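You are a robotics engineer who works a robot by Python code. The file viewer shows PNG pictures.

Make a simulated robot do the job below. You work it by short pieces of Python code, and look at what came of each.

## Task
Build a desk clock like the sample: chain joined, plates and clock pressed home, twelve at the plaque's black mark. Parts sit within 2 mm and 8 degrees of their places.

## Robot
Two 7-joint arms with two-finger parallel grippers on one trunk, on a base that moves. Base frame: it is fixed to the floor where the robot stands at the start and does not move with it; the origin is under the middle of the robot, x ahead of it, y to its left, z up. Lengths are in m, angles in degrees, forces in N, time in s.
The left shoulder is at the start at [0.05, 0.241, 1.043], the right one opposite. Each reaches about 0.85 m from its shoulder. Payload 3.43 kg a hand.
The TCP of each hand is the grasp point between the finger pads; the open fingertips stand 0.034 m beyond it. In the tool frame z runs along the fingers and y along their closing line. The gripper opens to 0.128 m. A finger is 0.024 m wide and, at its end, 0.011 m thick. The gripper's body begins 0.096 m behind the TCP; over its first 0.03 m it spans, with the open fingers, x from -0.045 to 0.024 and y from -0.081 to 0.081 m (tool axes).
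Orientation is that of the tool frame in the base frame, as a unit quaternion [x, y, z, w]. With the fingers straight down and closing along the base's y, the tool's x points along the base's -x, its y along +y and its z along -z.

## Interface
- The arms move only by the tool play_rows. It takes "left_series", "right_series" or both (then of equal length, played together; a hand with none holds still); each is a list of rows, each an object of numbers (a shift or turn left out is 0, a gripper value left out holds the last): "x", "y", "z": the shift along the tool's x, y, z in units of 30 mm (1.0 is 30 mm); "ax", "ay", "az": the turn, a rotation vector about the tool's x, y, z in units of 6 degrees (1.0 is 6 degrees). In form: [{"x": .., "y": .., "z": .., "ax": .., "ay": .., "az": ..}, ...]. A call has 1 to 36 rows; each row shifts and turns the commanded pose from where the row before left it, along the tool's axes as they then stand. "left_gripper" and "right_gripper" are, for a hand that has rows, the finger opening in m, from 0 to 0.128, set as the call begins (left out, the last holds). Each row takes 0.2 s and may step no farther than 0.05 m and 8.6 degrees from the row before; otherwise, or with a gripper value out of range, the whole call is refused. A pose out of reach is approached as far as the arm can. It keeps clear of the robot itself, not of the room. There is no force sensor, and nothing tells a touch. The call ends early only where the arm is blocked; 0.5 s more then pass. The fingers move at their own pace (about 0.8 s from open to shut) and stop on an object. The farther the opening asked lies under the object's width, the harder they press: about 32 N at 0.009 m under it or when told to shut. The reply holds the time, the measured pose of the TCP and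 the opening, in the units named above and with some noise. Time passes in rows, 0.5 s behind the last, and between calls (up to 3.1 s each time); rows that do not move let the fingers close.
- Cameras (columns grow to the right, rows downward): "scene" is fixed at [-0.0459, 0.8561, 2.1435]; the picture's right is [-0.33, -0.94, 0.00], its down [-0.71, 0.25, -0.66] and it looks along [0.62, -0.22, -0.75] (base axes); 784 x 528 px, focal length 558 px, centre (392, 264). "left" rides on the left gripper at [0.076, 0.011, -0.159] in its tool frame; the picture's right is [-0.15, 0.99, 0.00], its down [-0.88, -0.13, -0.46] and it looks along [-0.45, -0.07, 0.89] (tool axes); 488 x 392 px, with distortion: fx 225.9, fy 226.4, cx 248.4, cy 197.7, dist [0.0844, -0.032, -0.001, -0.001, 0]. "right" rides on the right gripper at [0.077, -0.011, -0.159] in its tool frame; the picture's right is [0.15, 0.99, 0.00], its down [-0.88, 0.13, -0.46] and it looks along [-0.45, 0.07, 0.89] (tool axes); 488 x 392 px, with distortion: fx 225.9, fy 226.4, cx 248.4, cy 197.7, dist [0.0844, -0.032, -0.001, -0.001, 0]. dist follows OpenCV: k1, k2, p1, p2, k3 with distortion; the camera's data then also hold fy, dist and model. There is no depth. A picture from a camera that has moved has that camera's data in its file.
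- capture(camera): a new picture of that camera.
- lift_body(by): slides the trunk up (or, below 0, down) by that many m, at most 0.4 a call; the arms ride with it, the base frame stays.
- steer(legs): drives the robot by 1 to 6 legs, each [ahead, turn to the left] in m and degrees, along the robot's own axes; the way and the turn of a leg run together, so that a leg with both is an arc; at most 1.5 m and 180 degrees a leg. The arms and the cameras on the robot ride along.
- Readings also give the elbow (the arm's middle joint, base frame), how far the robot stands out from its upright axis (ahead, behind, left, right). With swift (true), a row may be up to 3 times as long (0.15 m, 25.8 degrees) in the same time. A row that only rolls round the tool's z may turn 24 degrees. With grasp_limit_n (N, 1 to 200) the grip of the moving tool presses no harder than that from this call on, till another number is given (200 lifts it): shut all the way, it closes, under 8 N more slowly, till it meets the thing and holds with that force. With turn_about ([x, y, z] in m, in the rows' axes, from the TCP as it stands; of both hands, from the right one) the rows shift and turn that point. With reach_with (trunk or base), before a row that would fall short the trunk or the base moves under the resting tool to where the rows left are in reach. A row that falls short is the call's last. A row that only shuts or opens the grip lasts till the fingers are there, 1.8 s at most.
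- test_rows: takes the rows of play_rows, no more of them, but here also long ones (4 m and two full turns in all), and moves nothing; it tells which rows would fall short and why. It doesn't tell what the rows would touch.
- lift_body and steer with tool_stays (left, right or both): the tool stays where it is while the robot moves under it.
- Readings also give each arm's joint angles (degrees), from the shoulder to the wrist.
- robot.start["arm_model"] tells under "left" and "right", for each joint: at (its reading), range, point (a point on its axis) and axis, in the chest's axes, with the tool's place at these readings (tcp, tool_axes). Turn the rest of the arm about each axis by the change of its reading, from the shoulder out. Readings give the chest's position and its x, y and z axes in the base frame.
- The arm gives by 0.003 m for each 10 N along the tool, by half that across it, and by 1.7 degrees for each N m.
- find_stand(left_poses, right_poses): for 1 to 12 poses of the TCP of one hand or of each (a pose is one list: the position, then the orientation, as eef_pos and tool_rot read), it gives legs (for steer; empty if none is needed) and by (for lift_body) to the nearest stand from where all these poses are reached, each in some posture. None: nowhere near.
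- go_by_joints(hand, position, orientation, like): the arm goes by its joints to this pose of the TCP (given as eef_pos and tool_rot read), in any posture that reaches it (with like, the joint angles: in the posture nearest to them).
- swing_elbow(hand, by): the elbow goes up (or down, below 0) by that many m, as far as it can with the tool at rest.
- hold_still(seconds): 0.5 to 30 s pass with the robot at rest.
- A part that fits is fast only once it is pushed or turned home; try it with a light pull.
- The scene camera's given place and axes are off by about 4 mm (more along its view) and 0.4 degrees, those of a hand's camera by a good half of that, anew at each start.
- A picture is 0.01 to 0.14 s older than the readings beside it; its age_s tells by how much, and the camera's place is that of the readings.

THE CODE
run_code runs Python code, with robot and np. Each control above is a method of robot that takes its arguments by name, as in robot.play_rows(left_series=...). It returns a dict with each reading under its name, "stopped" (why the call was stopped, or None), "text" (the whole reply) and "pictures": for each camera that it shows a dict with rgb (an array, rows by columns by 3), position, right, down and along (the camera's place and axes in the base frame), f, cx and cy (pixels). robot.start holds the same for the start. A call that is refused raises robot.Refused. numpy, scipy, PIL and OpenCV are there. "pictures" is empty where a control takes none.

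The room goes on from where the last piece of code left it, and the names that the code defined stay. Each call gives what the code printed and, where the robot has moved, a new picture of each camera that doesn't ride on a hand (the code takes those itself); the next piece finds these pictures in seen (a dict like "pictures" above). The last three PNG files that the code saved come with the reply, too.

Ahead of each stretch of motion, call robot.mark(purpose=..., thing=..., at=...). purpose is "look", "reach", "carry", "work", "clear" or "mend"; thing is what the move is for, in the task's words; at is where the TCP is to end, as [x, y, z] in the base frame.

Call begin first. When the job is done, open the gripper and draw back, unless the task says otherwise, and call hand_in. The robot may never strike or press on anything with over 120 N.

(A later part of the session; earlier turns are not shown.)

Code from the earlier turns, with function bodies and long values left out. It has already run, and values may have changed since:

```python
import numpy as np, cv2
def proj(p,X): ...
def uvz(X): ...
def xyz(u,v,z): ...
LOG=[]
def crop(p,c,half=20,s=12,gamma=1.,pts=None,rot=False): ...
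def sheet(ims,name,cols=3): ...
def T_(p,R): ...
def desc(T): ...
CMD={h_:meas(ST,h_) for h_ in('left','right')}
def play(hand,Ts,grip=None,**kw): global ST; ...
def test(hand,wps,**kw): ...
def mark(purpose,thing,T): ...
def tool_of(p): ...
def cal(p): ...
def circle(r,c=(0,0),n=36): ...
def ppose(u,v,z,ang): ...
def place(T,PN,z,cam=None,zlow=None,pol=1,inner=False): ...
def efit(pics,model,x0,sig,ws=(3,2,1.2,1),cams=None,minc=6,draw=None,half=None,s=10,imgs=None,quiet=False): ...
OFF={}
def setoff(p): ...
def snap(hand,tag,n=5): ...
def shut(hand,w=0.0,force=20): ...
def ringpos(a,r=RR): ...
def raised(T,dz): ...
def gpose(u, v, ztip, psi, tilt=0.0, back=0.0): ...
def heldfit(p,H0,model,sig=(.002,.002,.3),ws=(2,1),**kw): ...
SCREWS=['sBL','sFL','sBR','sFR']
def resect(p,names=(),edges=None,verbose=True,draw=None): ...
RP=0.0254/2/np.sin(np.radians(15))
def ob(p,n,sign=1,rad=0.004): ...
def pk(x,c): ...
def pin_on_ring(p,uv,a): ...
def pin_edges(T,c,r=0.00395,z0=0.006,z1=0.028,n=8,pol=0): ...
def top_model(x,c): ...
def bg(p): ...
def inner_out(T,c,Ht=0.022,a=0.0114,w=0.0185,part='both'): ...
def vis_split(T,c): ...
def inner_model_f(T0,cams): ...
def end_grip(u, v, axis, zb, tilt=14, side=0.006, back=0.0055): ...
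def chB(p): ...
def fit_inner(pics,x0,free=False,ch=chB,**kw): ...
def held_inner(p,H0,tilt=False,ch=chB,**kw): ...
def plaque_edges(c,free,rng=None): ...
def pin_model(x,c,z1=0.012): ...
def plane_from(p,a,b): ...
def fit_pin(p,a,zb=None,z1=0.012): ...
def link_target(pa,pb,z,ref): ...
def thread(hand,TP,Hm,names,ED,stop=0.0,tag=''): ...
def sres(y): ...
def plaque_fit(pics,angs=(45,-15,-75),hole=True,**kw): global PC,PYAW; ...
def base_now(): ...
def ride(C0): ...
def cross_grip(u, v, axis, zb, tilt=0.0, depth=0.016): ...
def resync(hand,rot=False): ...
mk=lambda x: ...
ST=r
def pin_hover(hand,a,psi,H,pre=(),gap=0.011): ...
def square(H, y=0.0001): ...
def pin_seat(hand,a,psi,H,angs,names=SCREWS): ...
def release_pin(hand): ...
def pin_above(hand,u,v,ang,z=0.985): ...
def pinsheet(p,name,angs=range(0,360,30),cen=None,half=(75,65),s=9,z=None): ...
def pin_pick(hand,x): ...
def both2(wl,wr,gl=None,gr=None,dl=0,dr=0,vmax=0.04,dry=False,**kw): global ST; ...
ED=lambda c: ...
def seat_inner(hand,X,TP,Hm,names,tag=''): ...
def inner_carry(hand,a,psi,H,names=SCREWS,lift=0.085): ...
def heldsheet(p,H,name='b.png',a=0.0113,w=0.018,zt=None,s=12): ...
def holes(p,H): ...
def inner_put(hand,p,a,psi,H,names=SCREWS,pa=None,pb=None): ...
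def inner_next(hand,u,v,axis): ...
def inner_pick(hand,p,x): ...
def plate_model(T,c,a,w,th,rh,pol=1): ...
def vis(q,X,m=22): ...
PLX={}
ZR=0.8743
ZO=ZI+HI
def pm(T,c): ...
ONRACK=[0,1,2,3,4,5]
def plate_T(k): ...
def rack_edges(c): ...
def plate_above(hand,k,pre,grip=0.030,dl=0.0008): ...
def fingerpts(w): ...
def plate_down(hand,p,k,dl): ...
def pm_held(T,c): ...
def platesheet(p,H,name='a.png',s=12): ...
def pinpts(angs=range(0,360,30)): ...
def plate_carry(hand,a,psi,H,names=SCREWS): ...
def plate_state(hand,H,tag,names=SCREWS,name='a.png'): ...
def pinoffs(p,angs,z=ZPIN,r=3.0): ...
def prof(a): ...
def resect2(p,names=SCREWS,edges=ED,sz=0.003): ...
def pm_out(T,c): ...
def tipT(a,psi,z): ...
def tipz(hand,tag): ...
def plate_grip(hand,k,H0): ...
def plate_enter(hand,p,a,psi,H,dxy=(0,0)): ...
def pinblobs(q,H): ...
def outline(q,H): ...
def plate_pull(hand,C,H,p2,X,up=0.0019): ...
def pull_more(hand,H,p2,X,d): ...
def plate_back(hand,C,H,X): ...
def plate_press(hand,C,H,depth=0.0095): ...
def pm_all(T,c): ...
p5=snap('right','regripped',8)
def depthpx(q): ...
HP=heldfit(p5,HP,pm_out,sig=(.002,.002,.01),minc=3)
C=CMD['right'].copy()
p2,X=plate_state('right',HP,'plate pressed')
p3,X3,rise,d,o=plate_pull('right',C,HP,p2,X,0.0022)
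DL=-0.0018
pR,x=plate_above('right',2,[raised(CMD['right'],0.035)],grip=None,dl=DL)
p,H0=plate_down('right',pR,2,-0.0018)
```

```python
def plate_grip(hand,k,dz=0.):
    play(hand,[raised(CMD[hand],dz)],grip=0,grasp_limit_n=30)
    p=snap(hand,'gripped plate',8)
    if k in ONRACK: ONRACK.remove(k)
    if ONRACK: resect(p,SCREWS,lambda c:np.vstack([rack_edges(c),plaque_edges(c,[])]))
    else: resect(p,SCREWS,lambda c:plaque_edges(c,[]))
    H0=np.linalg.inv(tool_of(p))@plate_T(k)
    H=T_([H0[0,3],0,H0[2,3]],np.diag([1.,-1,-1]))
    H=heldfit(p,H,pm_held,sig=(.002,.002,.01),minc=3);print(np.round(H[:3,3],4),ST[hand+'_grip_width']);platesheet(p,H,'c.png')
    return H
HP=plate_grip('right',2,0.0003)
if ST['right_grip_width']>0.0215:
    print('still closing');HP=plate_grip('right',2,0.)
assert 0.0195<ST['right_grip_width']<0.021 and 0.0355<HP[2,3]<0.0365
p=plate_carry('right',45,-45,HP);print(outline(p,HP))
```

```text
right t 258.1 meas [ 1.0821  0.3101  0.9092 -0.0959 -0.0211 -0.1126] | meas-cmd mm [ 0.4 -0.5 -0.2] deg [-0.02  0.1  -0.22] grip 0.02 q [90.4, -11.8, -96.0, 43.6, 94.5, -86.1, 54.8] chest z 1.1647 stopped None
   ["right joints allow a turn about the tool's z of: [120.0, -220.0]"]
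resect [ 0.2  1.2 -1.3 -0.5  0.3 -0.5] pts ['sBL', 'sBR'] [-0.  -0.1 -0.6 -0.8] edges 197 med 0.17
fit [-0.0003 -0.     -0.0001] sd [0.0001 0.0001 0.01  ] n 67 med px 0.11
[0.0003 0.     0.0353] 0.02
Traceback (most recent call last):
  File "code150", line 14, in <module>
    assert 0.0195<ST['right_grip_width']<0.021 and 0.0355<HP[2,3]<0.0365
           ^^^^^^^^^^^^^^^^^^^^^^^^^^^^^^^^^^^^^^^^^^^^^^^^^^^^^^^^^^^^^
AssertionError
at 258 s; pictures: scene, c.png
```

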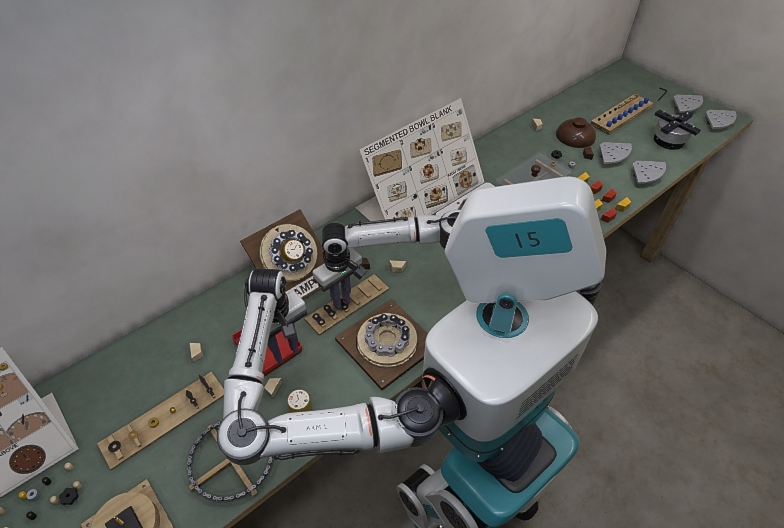

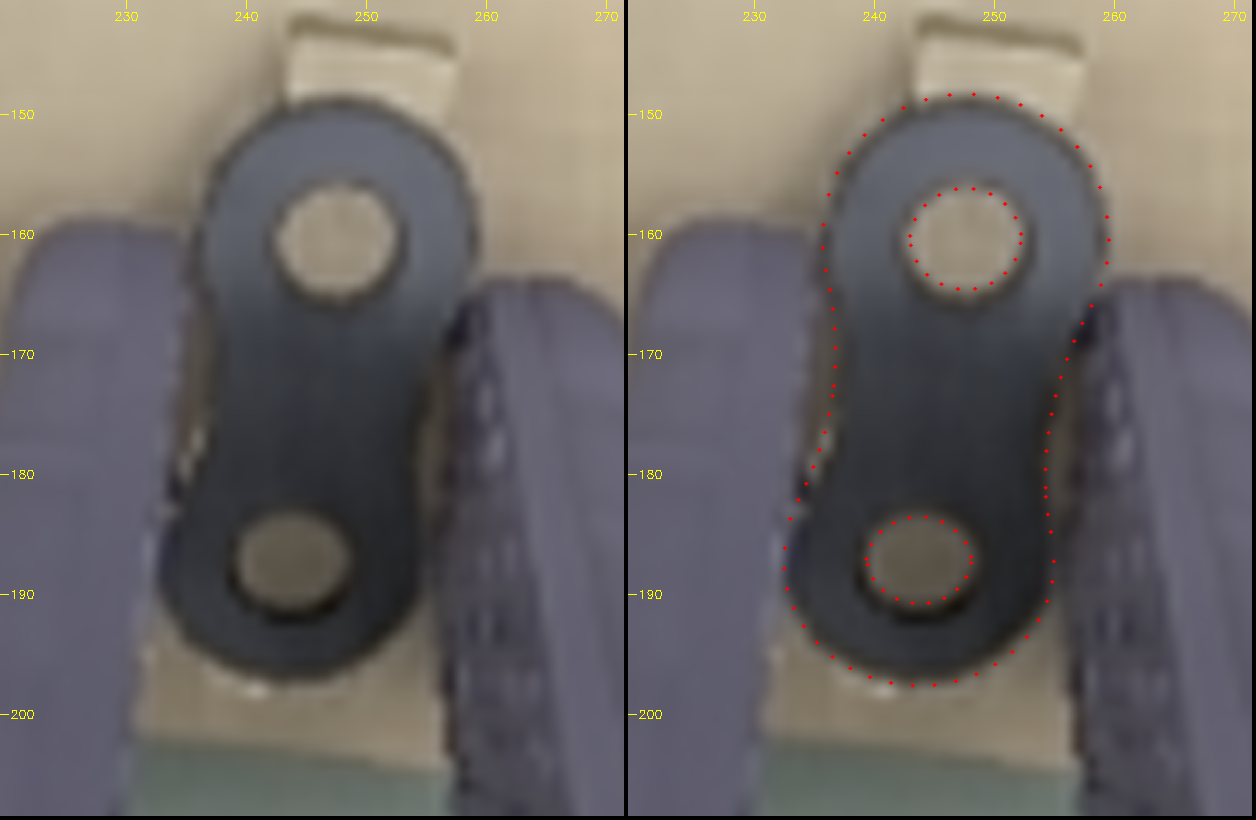

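```python
def e01(c): return np.vstack([pm(plate_T(k),c) for k in (0,1)])
def e01p(c): return np.vstack([e01(c),plaque_edges(c,[])])
for q in LOG[98:]:
    if q['tag'].startswith('around plate') or q['tag']=='gripped plate':
        print(q['id'],q['tag'],'H z: a %.2f b %.2f  reading %.2f cam %.2f'%tuple((np.array([resect2(q,SCREWS,e01)[2],resect2(q,SCREWS,e01p)[2],q['tcp'][2],q['tool0'][2,3]])-ZR)*1000))
```

```text
99 around plate 5 H z: a 33.69 b 33.13  reading 34.10 cam 35.39
100 gripped plate H z: a 33.86 b 33.04  reading 34.10 cam 35.25
119 around plate 4 H z: a 35.25 b 34.78  reading 34.90 cam 35.21
120 gripped plate H z: a 35.35 b 34.89  reading 35.00 cam 35.33
130 around plate 3 H z: a 35.05 b 34.66  reading 34.60 cam 35.98
131 gripped plate H z: a 34.90 b 34.53  reading 34.40 cam 35.78
146 around plate 2 H z: a 35.91 b 35.49  reading 35.10 cam 34.83
147 gripped plate H z: a 35.71 b 35.31  reading 34.90 cam 34.62
at 258 s; pictures: none, as the robot has not moved
```

```python
HP=heldfit(LOG[147],T_([0.0003,0,0.0356],np.diag([1.,-1,-1])),pm_held,sig=(.002,.002,.01),minc=3);print(HP[:3,3])
p=plate_carry('right',45,-45,HP);print(outline(p,HP))
```

```text
fit [-0.0001 -0.     -0.0002] sd [0.0001 0.0001 0.01  ] n 67 med px 0.11
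[0.0002 0.     0.0356]
12 every row is in reach
right t 260.8 meas [  0.9386   0.3237   0.9576 -44.4813   0.2474  -0.0662] | meas-cmd mm [-0.1 -1.1  0. ] deg [-0.06  0.25 -0.07] grip 0.02 q [98.8, -2.3, -94.7, 85.0, 99.1, -86.0, 130.7] chest z 1.1671 stopped None
   ["right joints allow a turn about the tool's z of: [40.0, -300.0]"]
resect [ 0.7  0.4  0.9 -0.7  0.8  0. ] pts ['sBL', 'sFR'] [ 0.5  0.2 -0.3  0.1] edges 114 med 0.28
[0.0113 0.0672]
at 261 s; pictures: scene, a.png, b.png
```

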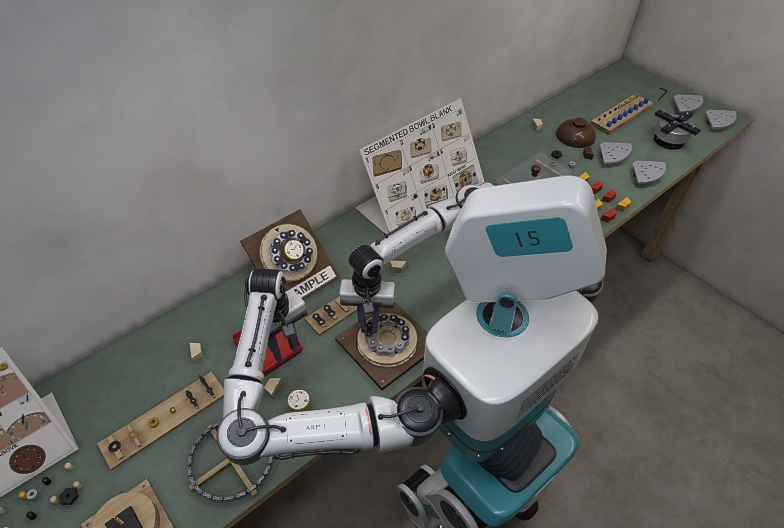

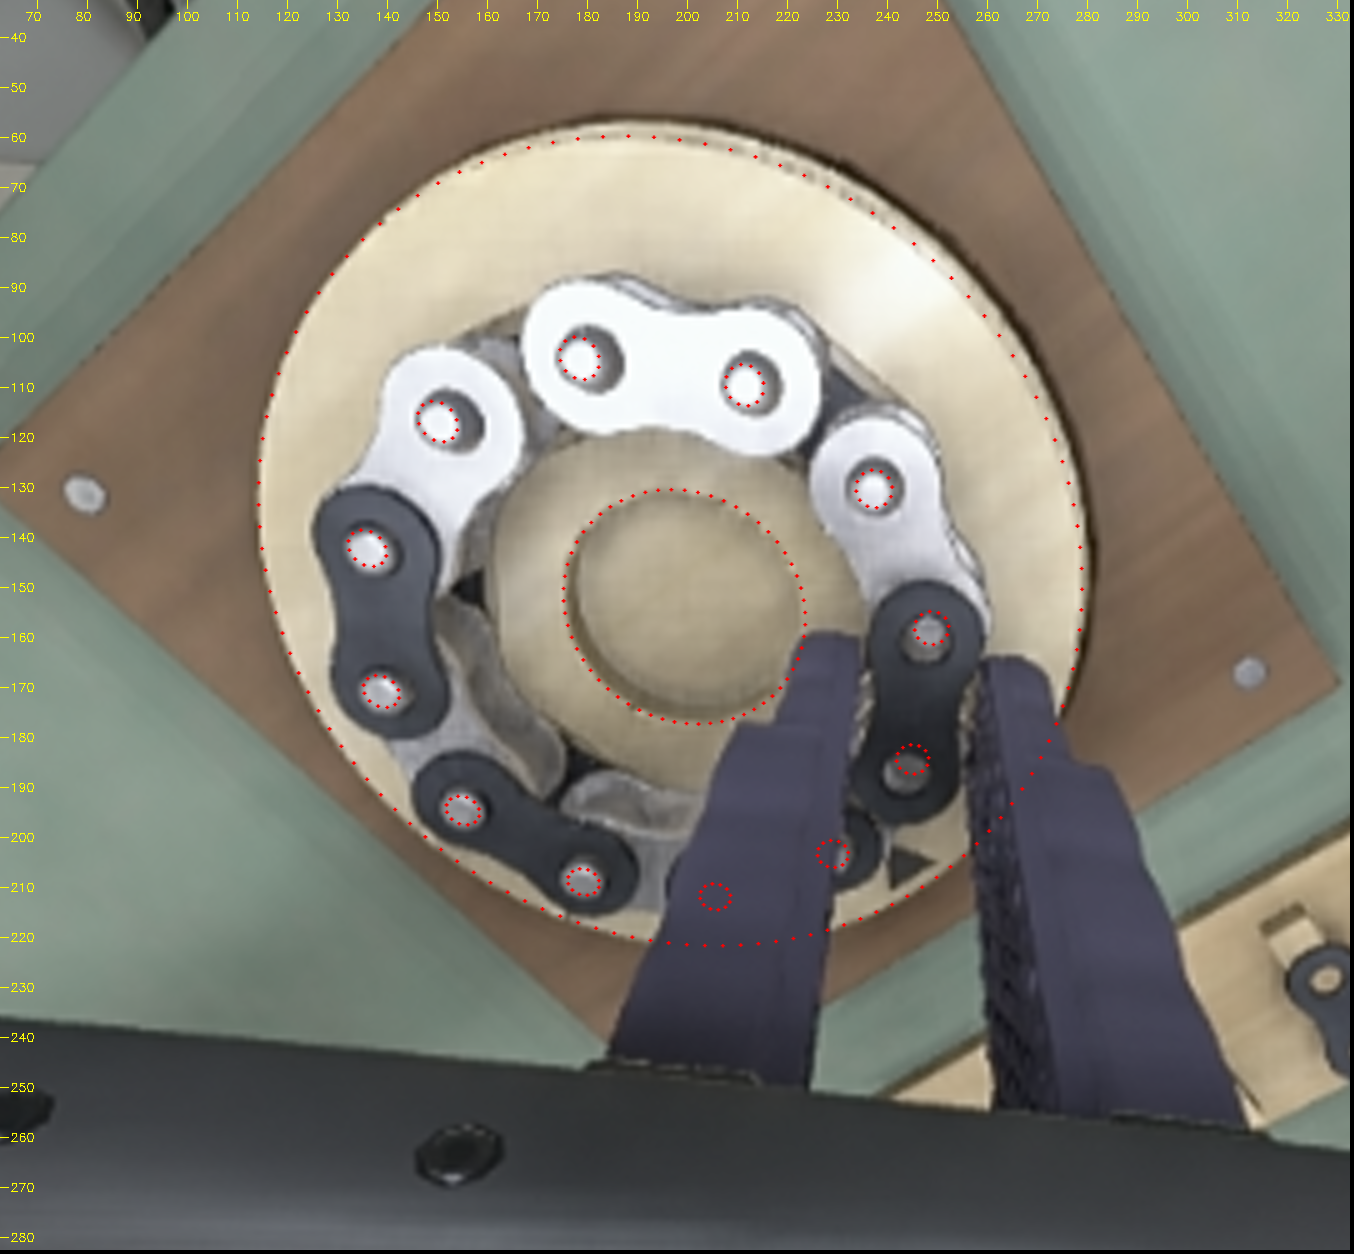

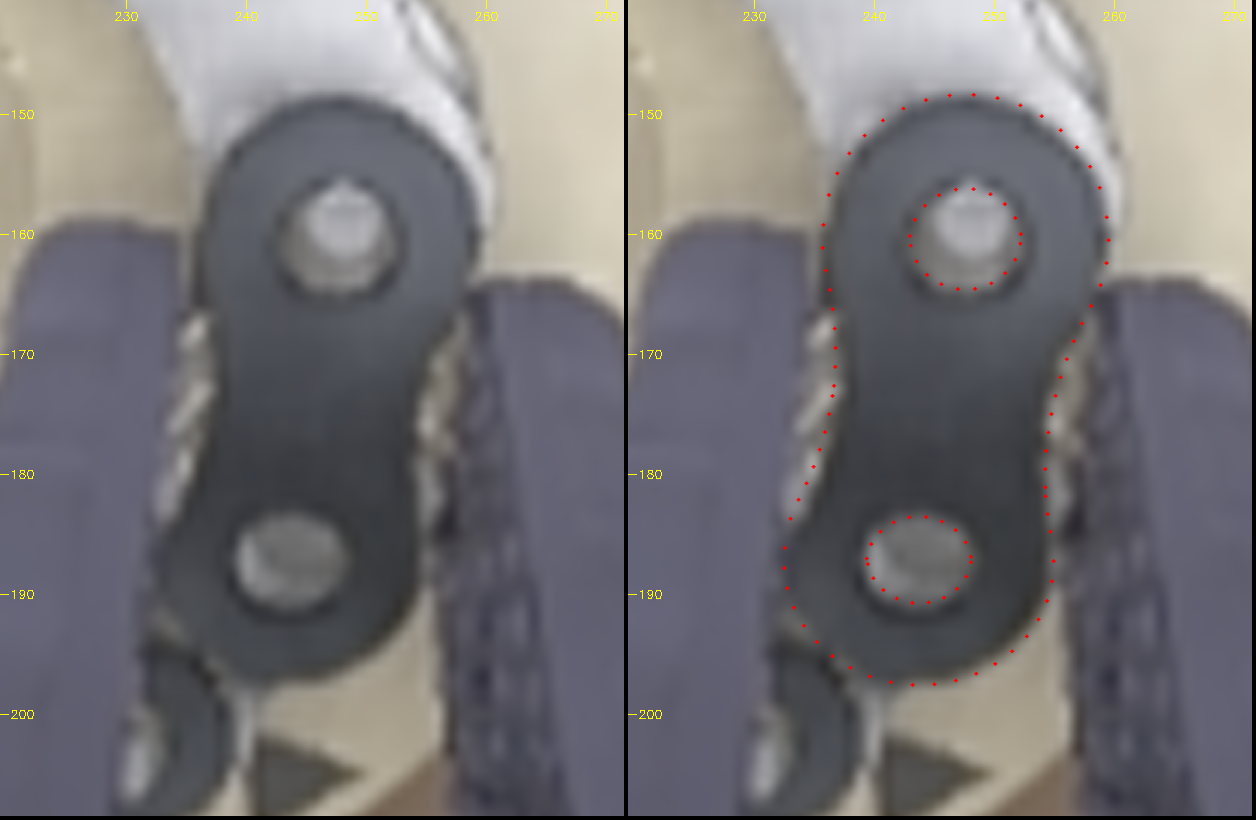

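```python
def pintop(q,a,z=0.9185):
    c=cal(q);T=ppose(*ringpos(a,RP),z,0)
    x=efit([q],lambda x,c:place(ppose(x[0],x[1],z,0),circle(x[2],n=24),0,pol=-1),[*ringpos(a,RP),0.003],[.001,.001,.0004],ws=(1.5,1),minc=2,quiet=True)
    return np.round(np.r_[(x[:2]-ringpos(a,RP)),x[2]]*1000,2)
for q in (p,LOG[144],LOG[132],LOG[128],LOG[122],LOG[117]):
    print(q['id'],round(desc(q['cmd'])[3]),{a:list(map(float,pintop(q,a)[:2])) for a in (30,60,90,120,150,180,210) if vis(q,xyz(*ringpos(a,RP),.918)) or q is p})
c=cal(p);sheet([crop(p,(243,160),(20,40),14,.7,proj(c,pinpts())),crop(p,(243,160),(20,40),14,.7)],'a.png',2)
```

```text
148 -44 {30: [-0.3, 0.08], 60: [0.12, -0.74], 90: [0.19, -0.35], 120: [0.2, 0.1], 150: [0.44, 0.17], 180: [0.47, 0.34], 210: [0.51, -0.05]}
144 -44 {30: [-0.33, -0.27], 60: [-0.28, -0.27], 90: [-0.12, -0.22], 120: [-0.2, 0.36], 150: [-0.17, 0.46], 180: [-0.18, 0.59], 210: [-0.13, -0.24]}
132 -44 {30: [-0.5, -0.25], 60: [-0.31, -0.27], 90: [-0.21, -0.23], 120: [-0.26, 0.28], 150: [-0.16, 0.29], 180: [-0.19, 0.49], 210: [0.18, -0.35]}
128 76 {30: [0.2, -0.85], 120: [0.55, -0.31], 150: [0.67, -0.24], 180: [0.66, -0.05], 210: [0.65, -0.49]}
122 76 {30: [-0.17, -0.82], 120: [0.48, -0.25], 150: [0.61, -0.22], 180: [0.7, -0.05], 210: [0.63, -0.54]}
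117 16 {60: [-0.2, -0.9], 90: [-0.09, -0.75], 120: [0.01, -0.15], 150: [0.12, -0.07], 180: [0.11, 0.02], 210: [0.02, -0.54]}
at 261 s; pictures: a.png
```

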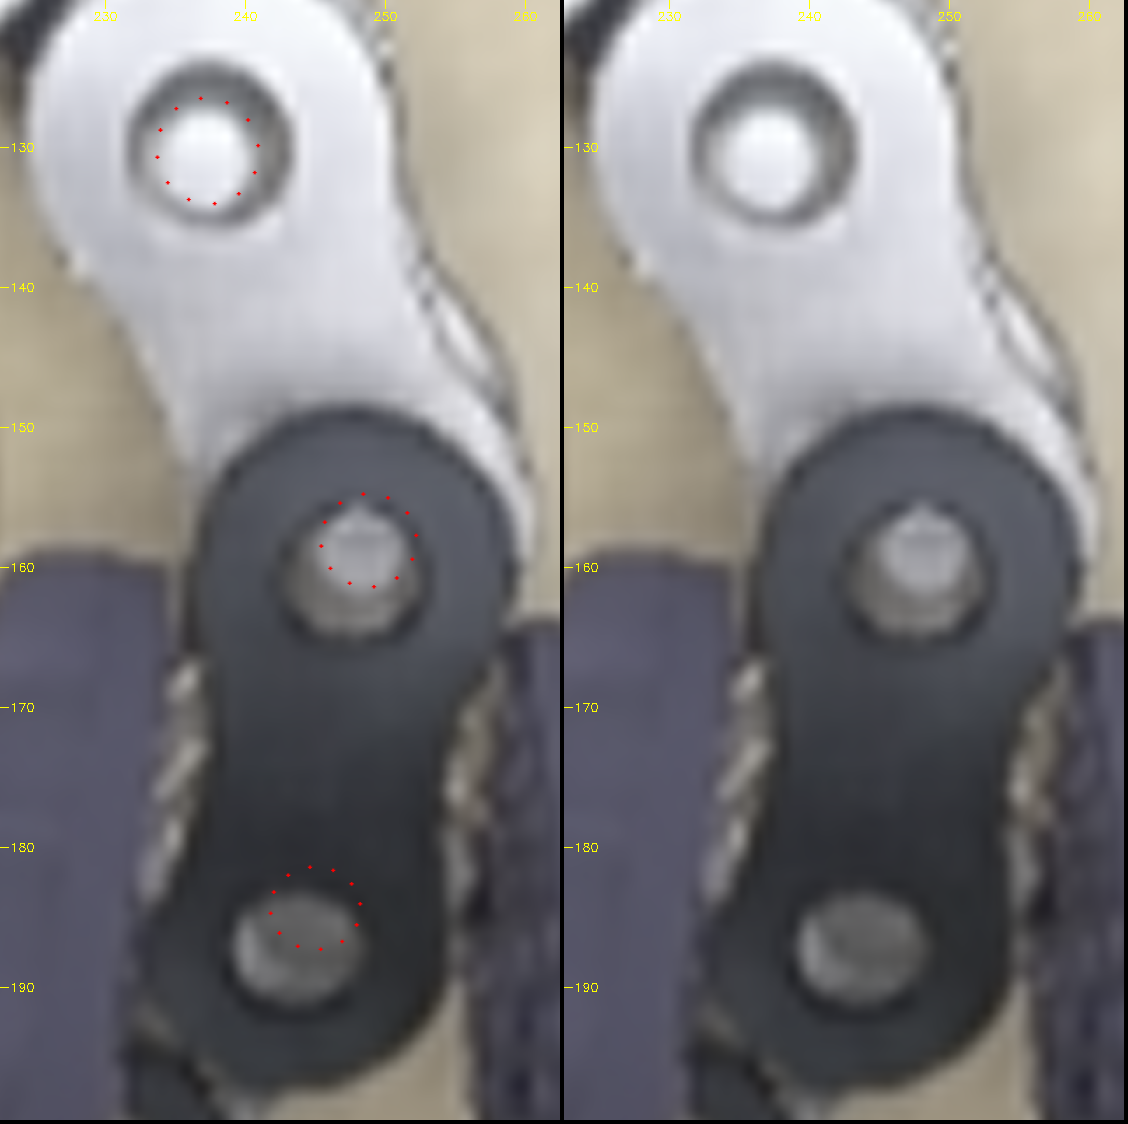

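```python
def plate_finish(hand,C,H,X,up=0.0024):
    if X[2]>ZO+0.0042: print('not entered');return None
    p2,X=plate_press(hand,C,H,0.0108);depthpx(p2)
    p3,X3,rise,d,o=plate_pull(hand,C,H,p2,X,up)
    if rise<0.9: p3,X3,rise,d,o=pull_more(hand,H,p2,X,0.0011)
    fast=np.nanmax(np.abs(d[:,1]))<0.17*rise and np.abs(o).max()<0.15
    print('FAST' if fast else 'LOOSE?');return p2,X,fast
p1,X,C=plate_enter('right',p,45,-45,HP,(0.0,-0.00045))
res=plate_finish('right',C,HP,X)
```

```text
off [-0.37 -1.04 -0.27] [-0.18 -0.09 -0.09]
right t 261.8 meas [  0.9379   0.325    0.9544 -44.6169  -0.2245  -0.0463] | meas-cmd mm [-1.1 -0.4  3.1] deg [-0.29 -0.04 -0.11] grip 0.02 q [98.1, -2.3, -94.9, 84.6, 98.9, -85.6, 130.3] chest z 1.1671 stopped None
   ["right joints allow a turn about the tool's z of: [40.0, -300.0]"]
resect [-0.3  1.   1.5 -0.9  0.8 -0.2] pts ['sBL', 'sFR'] [-0.2  0.1 -0.1  0.5] edges 136 med 0.22
plate at [0.939  0.3253 0.9178] over seat 5.39 mm lag mm [0.6  0.68 2.39]
off target mm [0.45 0.79]
not entered
at 262 s; pictures: scene, a.png
```

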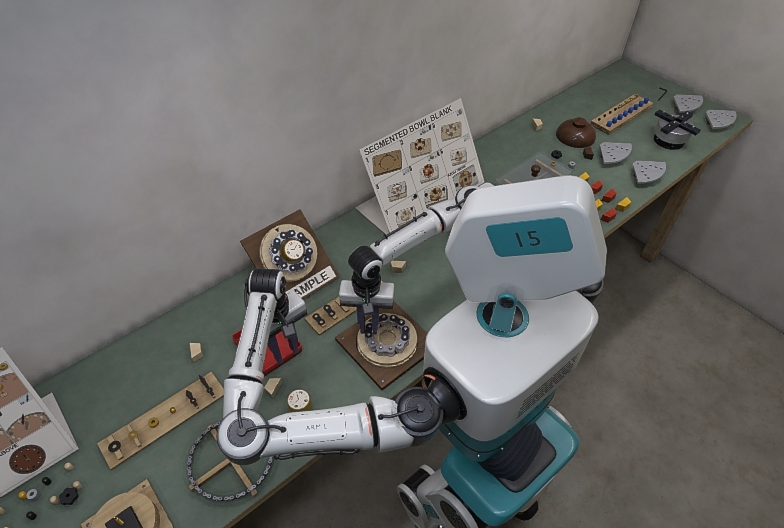

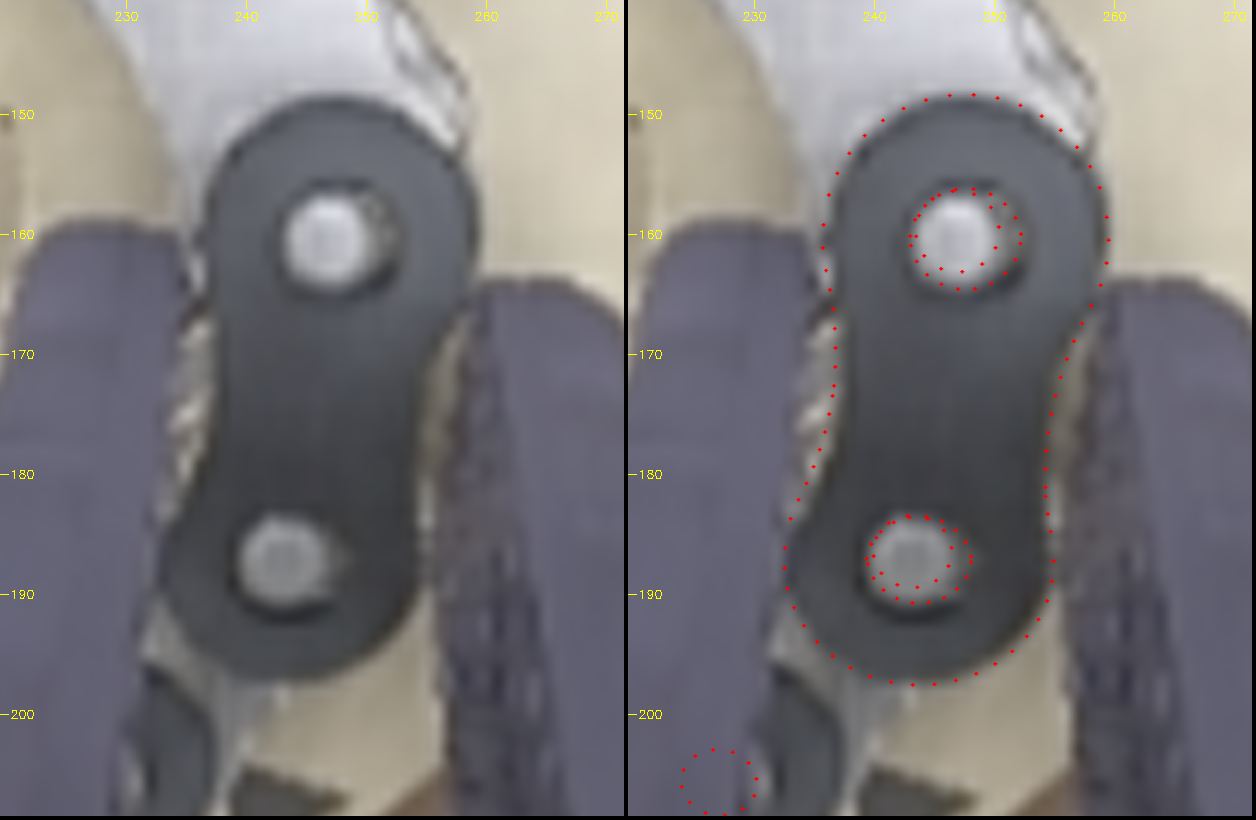

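```python
def plate_nudge(hand,C,H,e):
    C=C.copy();C[:3,3]+=xyz(*e,0);mark('work','plate',raised(C,0.001))
    play(hand,[raised(C,d) for d in (0.0058,0.0045,0.003)])
    p1,X=plate_state(hand,H,'plate nudged');return p1,X,C
p1,X,C=plate_nudge('right',C,HP,(-0.00035,-0.0007))
res=plate_finish('right',C,HP,X)
```

```text
right t 262.6 meas [  0.9386   0.3241   0.955  -44.6169  -0.2245  -0.0463] | meas-cmd mm [-0.1 -0.6  3.7] deg [-0.29 -0.04 -0.11] grip 0.02 q [98.1, -2.1, -94.8, 84.9, 98.8, -85.6, 130.4] chest z 1.1671 stopped None
   ["right joints allow a turn about the tool's z of: [40.0, -300.0]"]
resect [ 0.4  1.   2.3 -0.7  0.5  0.1] pts ['sBL', 'sFR'] [-0.2  0.4 -0.2  0.3] edges 136 med 0.21
plate at [0.9385 0.3245 0.9175] over seat 5.13 mm lag mm [0.38 0.61 2.13]
not entered
at 263 s; pictures: scene, a.png
```

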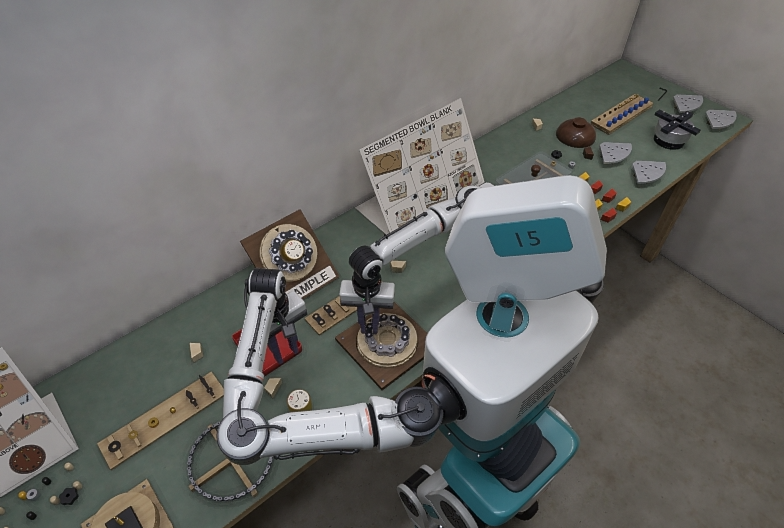

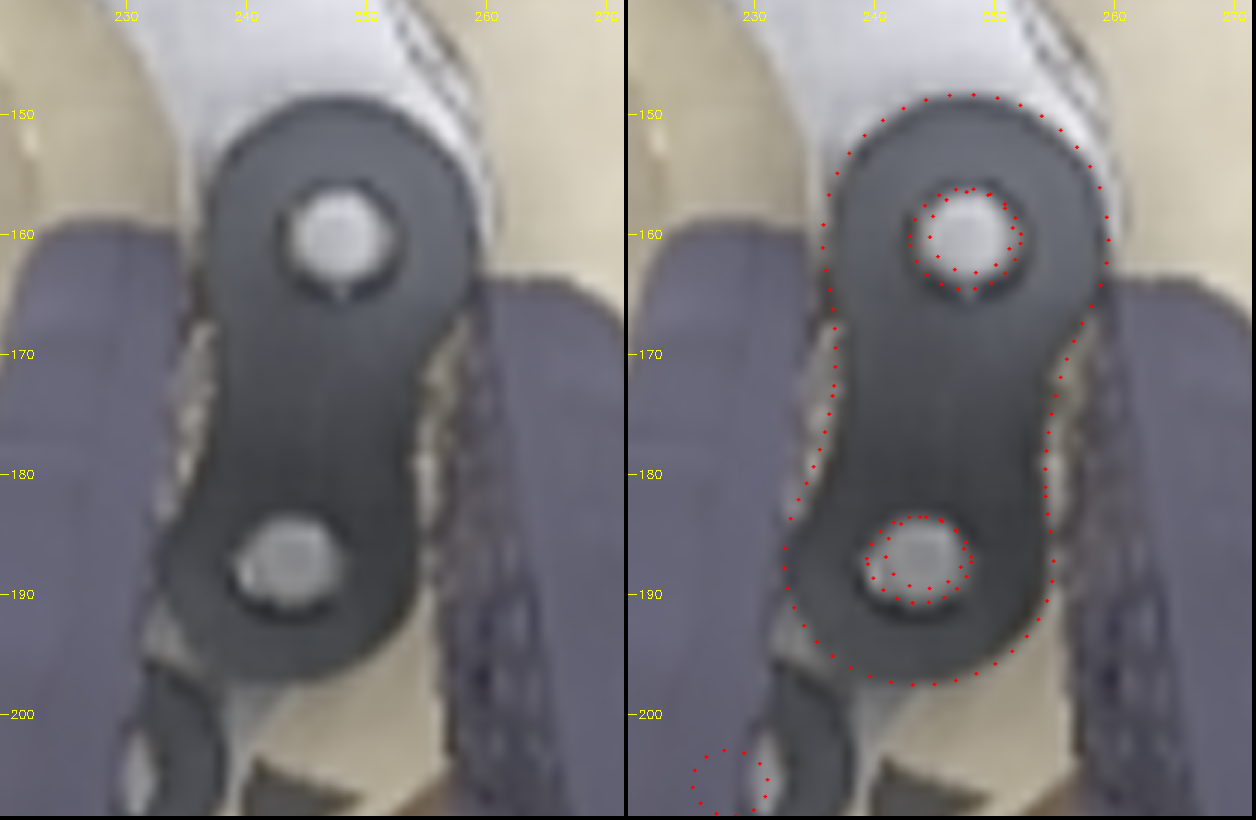

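```python
for i in (103,104,123,133,149,150): depthpx(LOG[i])
ims=[]
for q in (LOG[149],LOG[150]):
    for cen in((247,160),(243,187)):
        im=crop(q,cen,9,32,1.);im=cv2.normalize(im,None,0,255,cv2.NORM_MINMAX);ims.append(im)
sheet(ims,'a.png',2)
```

```text
103 plate on pins        tips 918.09 outline [-0.36 -0.02] pin-hole px [-0.1  -1.49 -0.32 -1.2 ]
104 plate recentred      tips 914.01 outline [-0.35  0.03] pin-hole px [ 0.08  0.29 -0.39  0.85]
123 plate on pins -15    tips 916.46 outline [-0.29  0.37] pin-hole px [0.45 0.36 0.46 0.52]
133 plate on pins -135   tips 915.52 outline [ 0.24 -0.  ] pin-hole px [-0.06  0.29 -0.4   0.46]
149 plate on pins 45     tips 919.39 outline [0.6  0.06] pin-hole px [-0.65 -0.04 -0.53 -0.13]
150 plate nudged         tips 919.13 outline [0.5  0.21] pin-hole px [ 0.47 -0.48 -0.01 -0.11]
at 263 s; pictures: a.png
```

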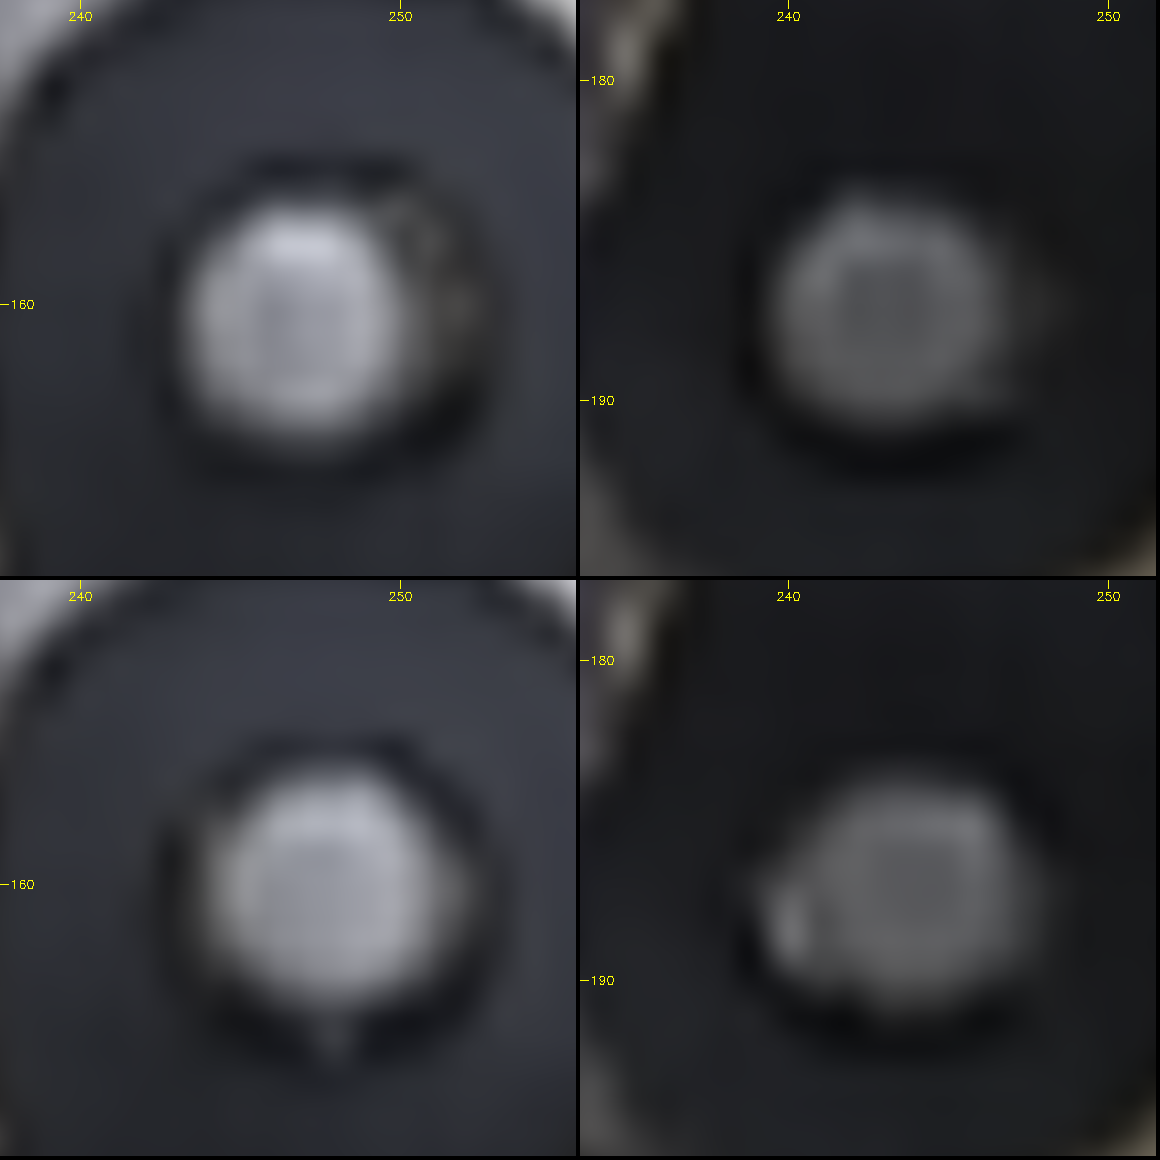

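```python
C=C.copy();C[:3,3]+=xyz(0.00035,-0.00007,0)
play('right',[raised(C,d) for d in (0.004,0.0025,0.001)])
p1,X=plate_state('right',HP,'plate pushed on');depthpx(p1)
res=plate_finish('right',C,HP,X)
```

```text
right t 263.5 meas [  0.9395   0.3232   0.9507 -44.6173  -0.3136  -0.1818] | meas-cmd mm [ 0.4 -1.4  1.4] deg [-0.29 -0.12 -0.25] grip 0.02 q [97.9, -2.1, -95.0, 84.9, 98.7, -85.4, 130.3] chest z 1.167 stopped None
   ["right joints allow a turn about the tool's z of: [40.0, -300.0]"]
resect [ 0.1  1.4  0.3 -0.8  0.6 -0.2] pts ['sBL', 'sFR'] [ 0.1  0.2 -0.2  0.6] edges 136 med 0.26
plate at [0.9387 0.3243 0.915 ] over seat 2.65 mm lag mm [0.28 0.46 1.65]
151 plate pushed on      tips 916.65 outline [0.54 0.19] pin-hole px [0.23 0.06 0.33 0.3 ]
right t 264.5 meas [  0.9387   0.3243   0.9492 -44.6164  -0.2709   0.1782] | meas-cmd mm [-0.4 -0.4 11.7] deg [-0.29 -0.08  0.11] grip 0.02 q [97.5, -2.2, -95.2, 84.9, 98.0, -85.1, 130.4] chest z 1.1671 stopped None
   ["right joints allow a turn about the tool's z of: [40.0, -300.0]"]
resect [ 0.9  0.3  1.1 -1.3  0.2  0. ] pts ['sBL', 'sFR'] [ 0.   0.5 -0.1  0.5] edges 137 med 0.19
plate at [0.9386 0.3245 0.9125] over seat 0.07 mm lag mm [-0.03  0.63 10.87]
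tips 0.9140685915758647 in grip [-0.0264  0.0979]
152 plate pressed        tips 914.07 outline [0.55 0.18] pin-hole px [ 0.17  1.02 -0.06  1.38]
right t 265.7 meas [  0.9397   0.323    0.9521 -44.482   -0.3136  -0.1813] | meas-cmd mm [ 0.7 -1.6  1.4] deg [-0.16 -0.12 -0.25] grip 0.02 q [98.7, -2.2, -95.6, 84.8, 99.5, -84.9, 130.2] chest z 1.1656 stopped None
   ["right joints allow a turn about the tool's z of: [40.0, -300.0]"]
resect [ 0.6  0.8  2.  -0.9  0.7 -0.3] pts ['sBL', 'sFR'] [ 0.5 -0.  -0.2  0.3] edges 111 med 0.24
plate at [0.9387 0.3238 0.9154] over seat 3.02 mm lag mm [ 0.31 -0.    0.55]
rise 2.95 mm; pins moved px [ 0.06 -1.02  0.39 -1.04] (loose would be -1.33 in rows); plate moved in grip mm [-0.04  0.03]
LOOSE?
at 266 s; pictures: scene, a.png, b.png
```

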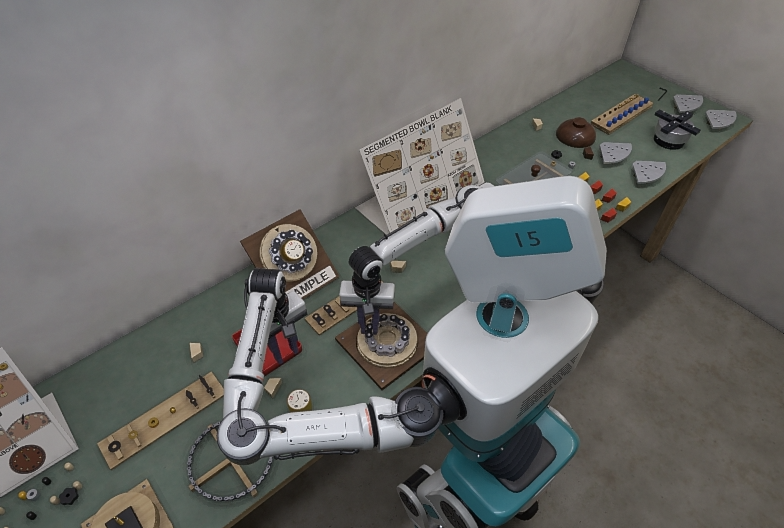

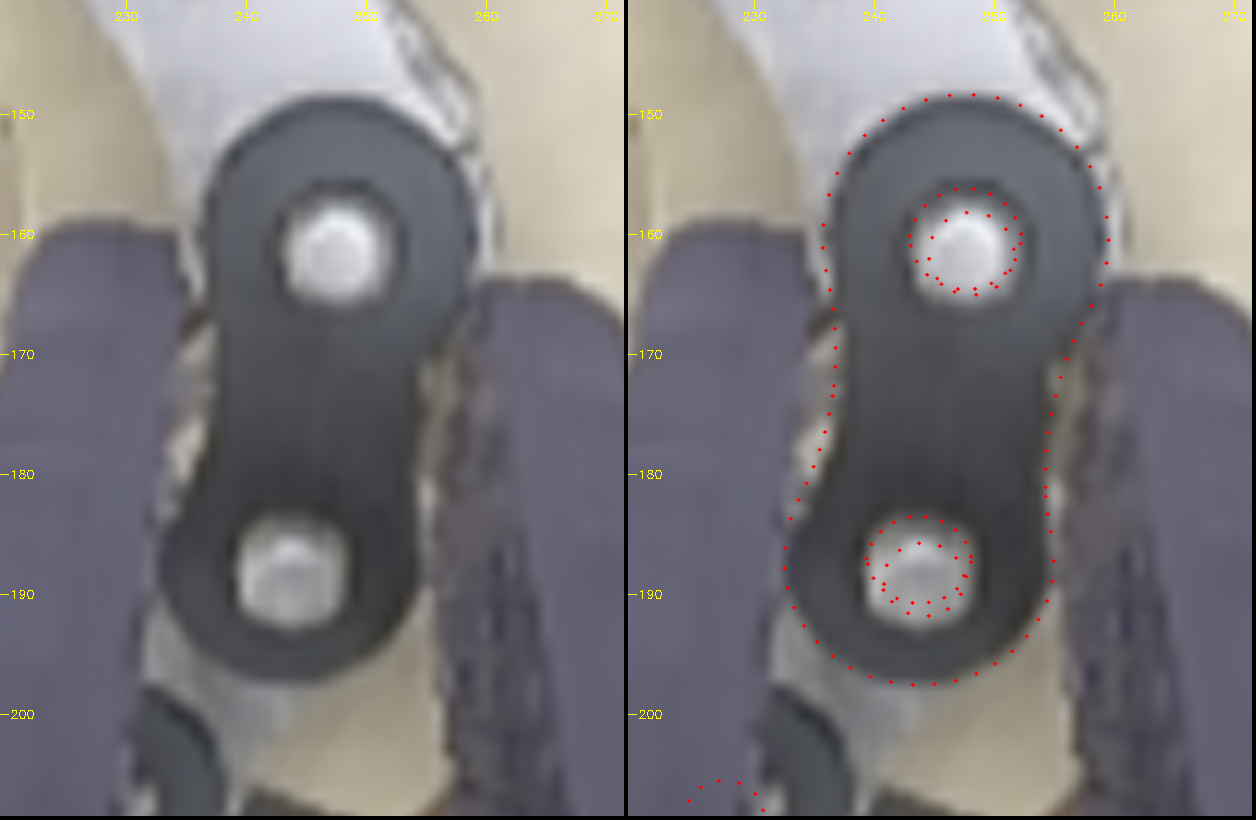

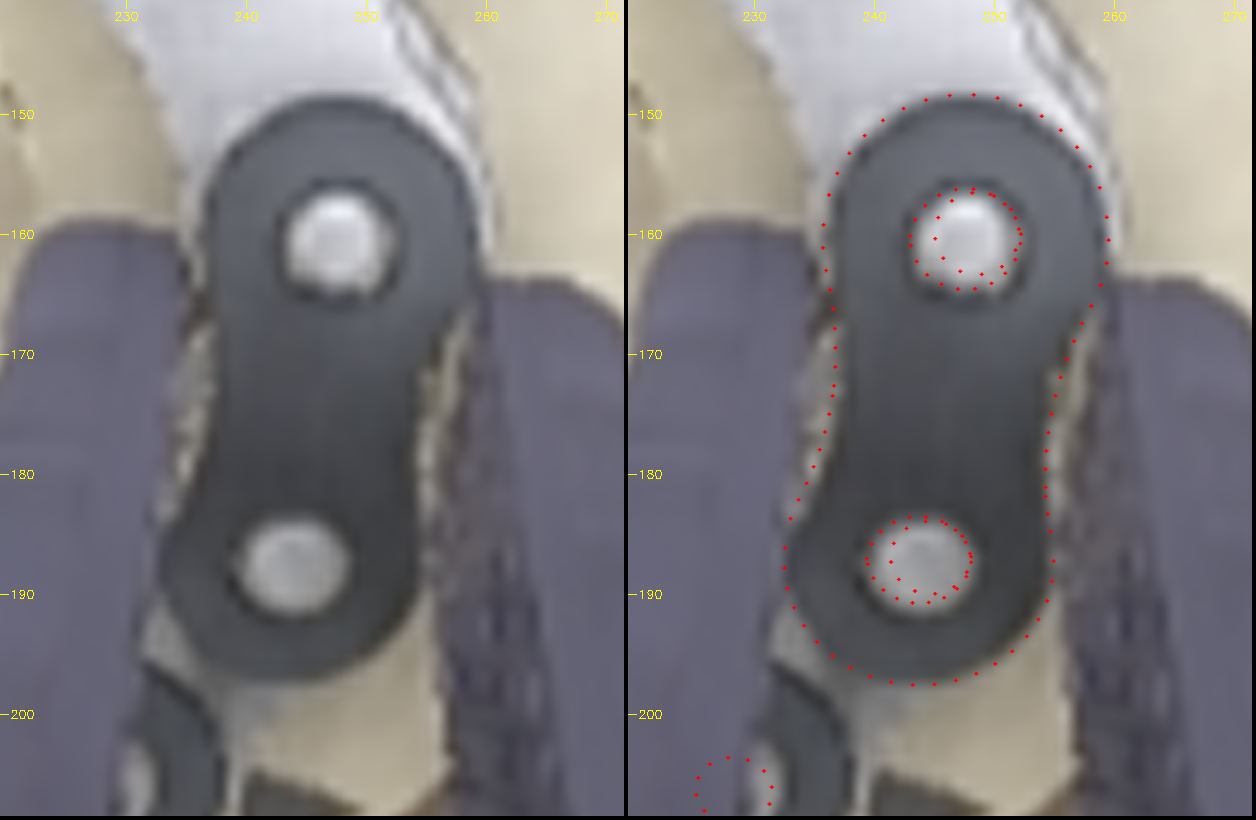

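```python
def plate_regrip(hand,dz,H):
    mark('mend','plate',raised(CMD[hand],dz))
    play(hand,[raised(CMD[hand],dz)],grip=0.025)
    shut(hand,0,30)
    p5=snap(hand,'regripped',8);resect(p5,SCREWS,ED);depthpx(p5);print(ST[hand+'_grip_width'])
    H=T_([0,0,uvz(tool_of(p5)[:3,3])[2]-0.9139],np.diag([1.,-1,-1]));H=heldfit(p5,H,pm_out,sig=(.002,.002,.01),minc=3);print(H[:3,3])
    C=CMD[hand].copy();C[2,3]=ZO+H[2,3]-OFF[hand][0][2];return H,C
HP,C=plate_regrip('right',-0.0011,HP)
assert 0.0195<ST['right_grip_width']<0.021 and HP[2,3]>0.0359
res=plate_finish('right',C,HP,[0,0,ZO+0.0015],0.0018)
```

```text
right t 266.4 meas [  0.9388   0.3237   0.9494 -44.482   -0.3136  -0.1813] | meas-cmd mm [-0.3 -0.9 -0.2] deg [-0.16 -0.12 -0.25] grip 0.0252 q [98.5, -2.2, -95.7, 84.8, 99.4, -84.8, 130.2] chest z 1.1657 stopped None
   ["right joints allow a turn about the tool's z of: [40.0, -300.0]"]
right t 267.0 meas [  0.9388   0.3237   0.9494 -44.482   -0.3136  -0.1813] | meas-cmd mm [-0.3 -0.9 -0.2] deg [-0.16 -0.12 -0.25] grip 0.0201 q [98.5, -2.2, -95.7, 84.8, 99.4, -84.8, 130.2] chest z 1.1657 stopped None
   ["right joints allow a turn about the tool's z of: [40.0, -300.0]"]
resect [ 0.3  1.   0.5 -0.8  0.6 -0. ] pts ['sBL', 'sFR'] [ 0.4  0.2 -0.3  0.2] edges 116 med 0.26
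154 regripped            tips 915.77 outline [0.82 0.2 ] pin-hole px [0.09 0.67 0.03 0.91]
0.0201
fit [0.0004 0.     0.0001] sd [0.0001 0.0001 0.01  ] n 27 med px 0.08
[ 0.0004 -0.      0.0359]
Traceback (most recent call last):
  File "code158", line 9, in <module>
    assert 0.0195<ST['right_grip_width']<0.021 and HP[2,3]>0.0359
           ^^^^^^^^^^^^^^^^^^^^^^^^^^^^^^^^^^^^^^^^^^^^^^^^^^^^^^
AssertionError
at 267 s; pictures: scene
```

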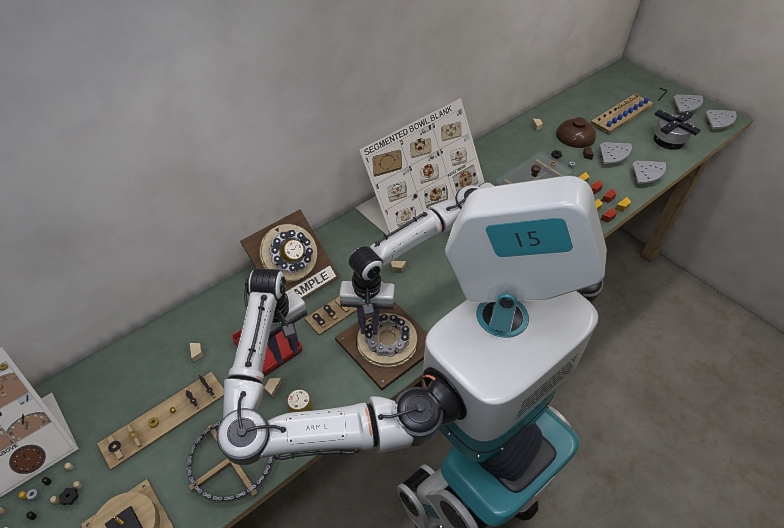

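```python
res=plate_finish('right',C,HP,[0,0,ZO+0.0015],0.0018)
```

```text
right t 268.0 meas [  0.9382   0.3233   0.9491 -44.4813  -0.2474   0.0662] | meas-cmd mm [-0.8 -1.4 11.4] deg [-0.16 -0.06  0.  ] grip 0.0201 q [98.2, -2.2, -95.8, 84.7, 99.0, -84.6, 130.1] chest z 1.1671 stopped None
   ["right joints allow a turn about the tool's z of: [40.0, -300.0]"]
resect [ 0.6  0.7  0.1 -0.6  0.9  0. ] pts ['sBL', 'sFR'] [ 0.6  0.1 -0.4  0.1] edges 108 med 0.22
plate at [0.9386 0.324  0.9124] over seat -0.01 mm lag mm [ 0.37 -0.07 10.79]
tips 0.9142567073407599 in grip [-0.0157  0.0018]
155 plate pressed        tips 914.26 outline [0.82 0.19] pin-hole px [ 0.1   1.   -0.14  1.46]
right t 269.9 meas [  0.9398   0.3232   0.9515 -44.4817  -0.3366  -0.069 ] | meas-cmd mm [ 0.7 -1.4  1.2] deg [-0.16 -0.15 -0.13] grip 0.0201 q [98.4, -1.9, -95.3, 85.2, 99.1, -84.9, 130.3] chest z 1.1669 stopped None
   ["right joints allow a turn about the tool's z of: [40.0, -300.0]"]
resect [ 0.7  0.4  1.2 -0.6  0.7 -0. ] pts ['sBL', 'sFR'] [ 0.   0.3 -0.2  0.3] edges 131 med 0.33
plate at [0.9384 0.3242 0.9151] over seat 2.68 mm lag mm [0.22 0.13 0.88]
rise 2.69 mm; pins moved px [-0.04  0.01  0.05  0.02] (loose would be -1.21 in rows); plate moved in grip mm [-0.01  0.01]
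FAST
at 270 s; pictures: scene, a.png, b.png
```

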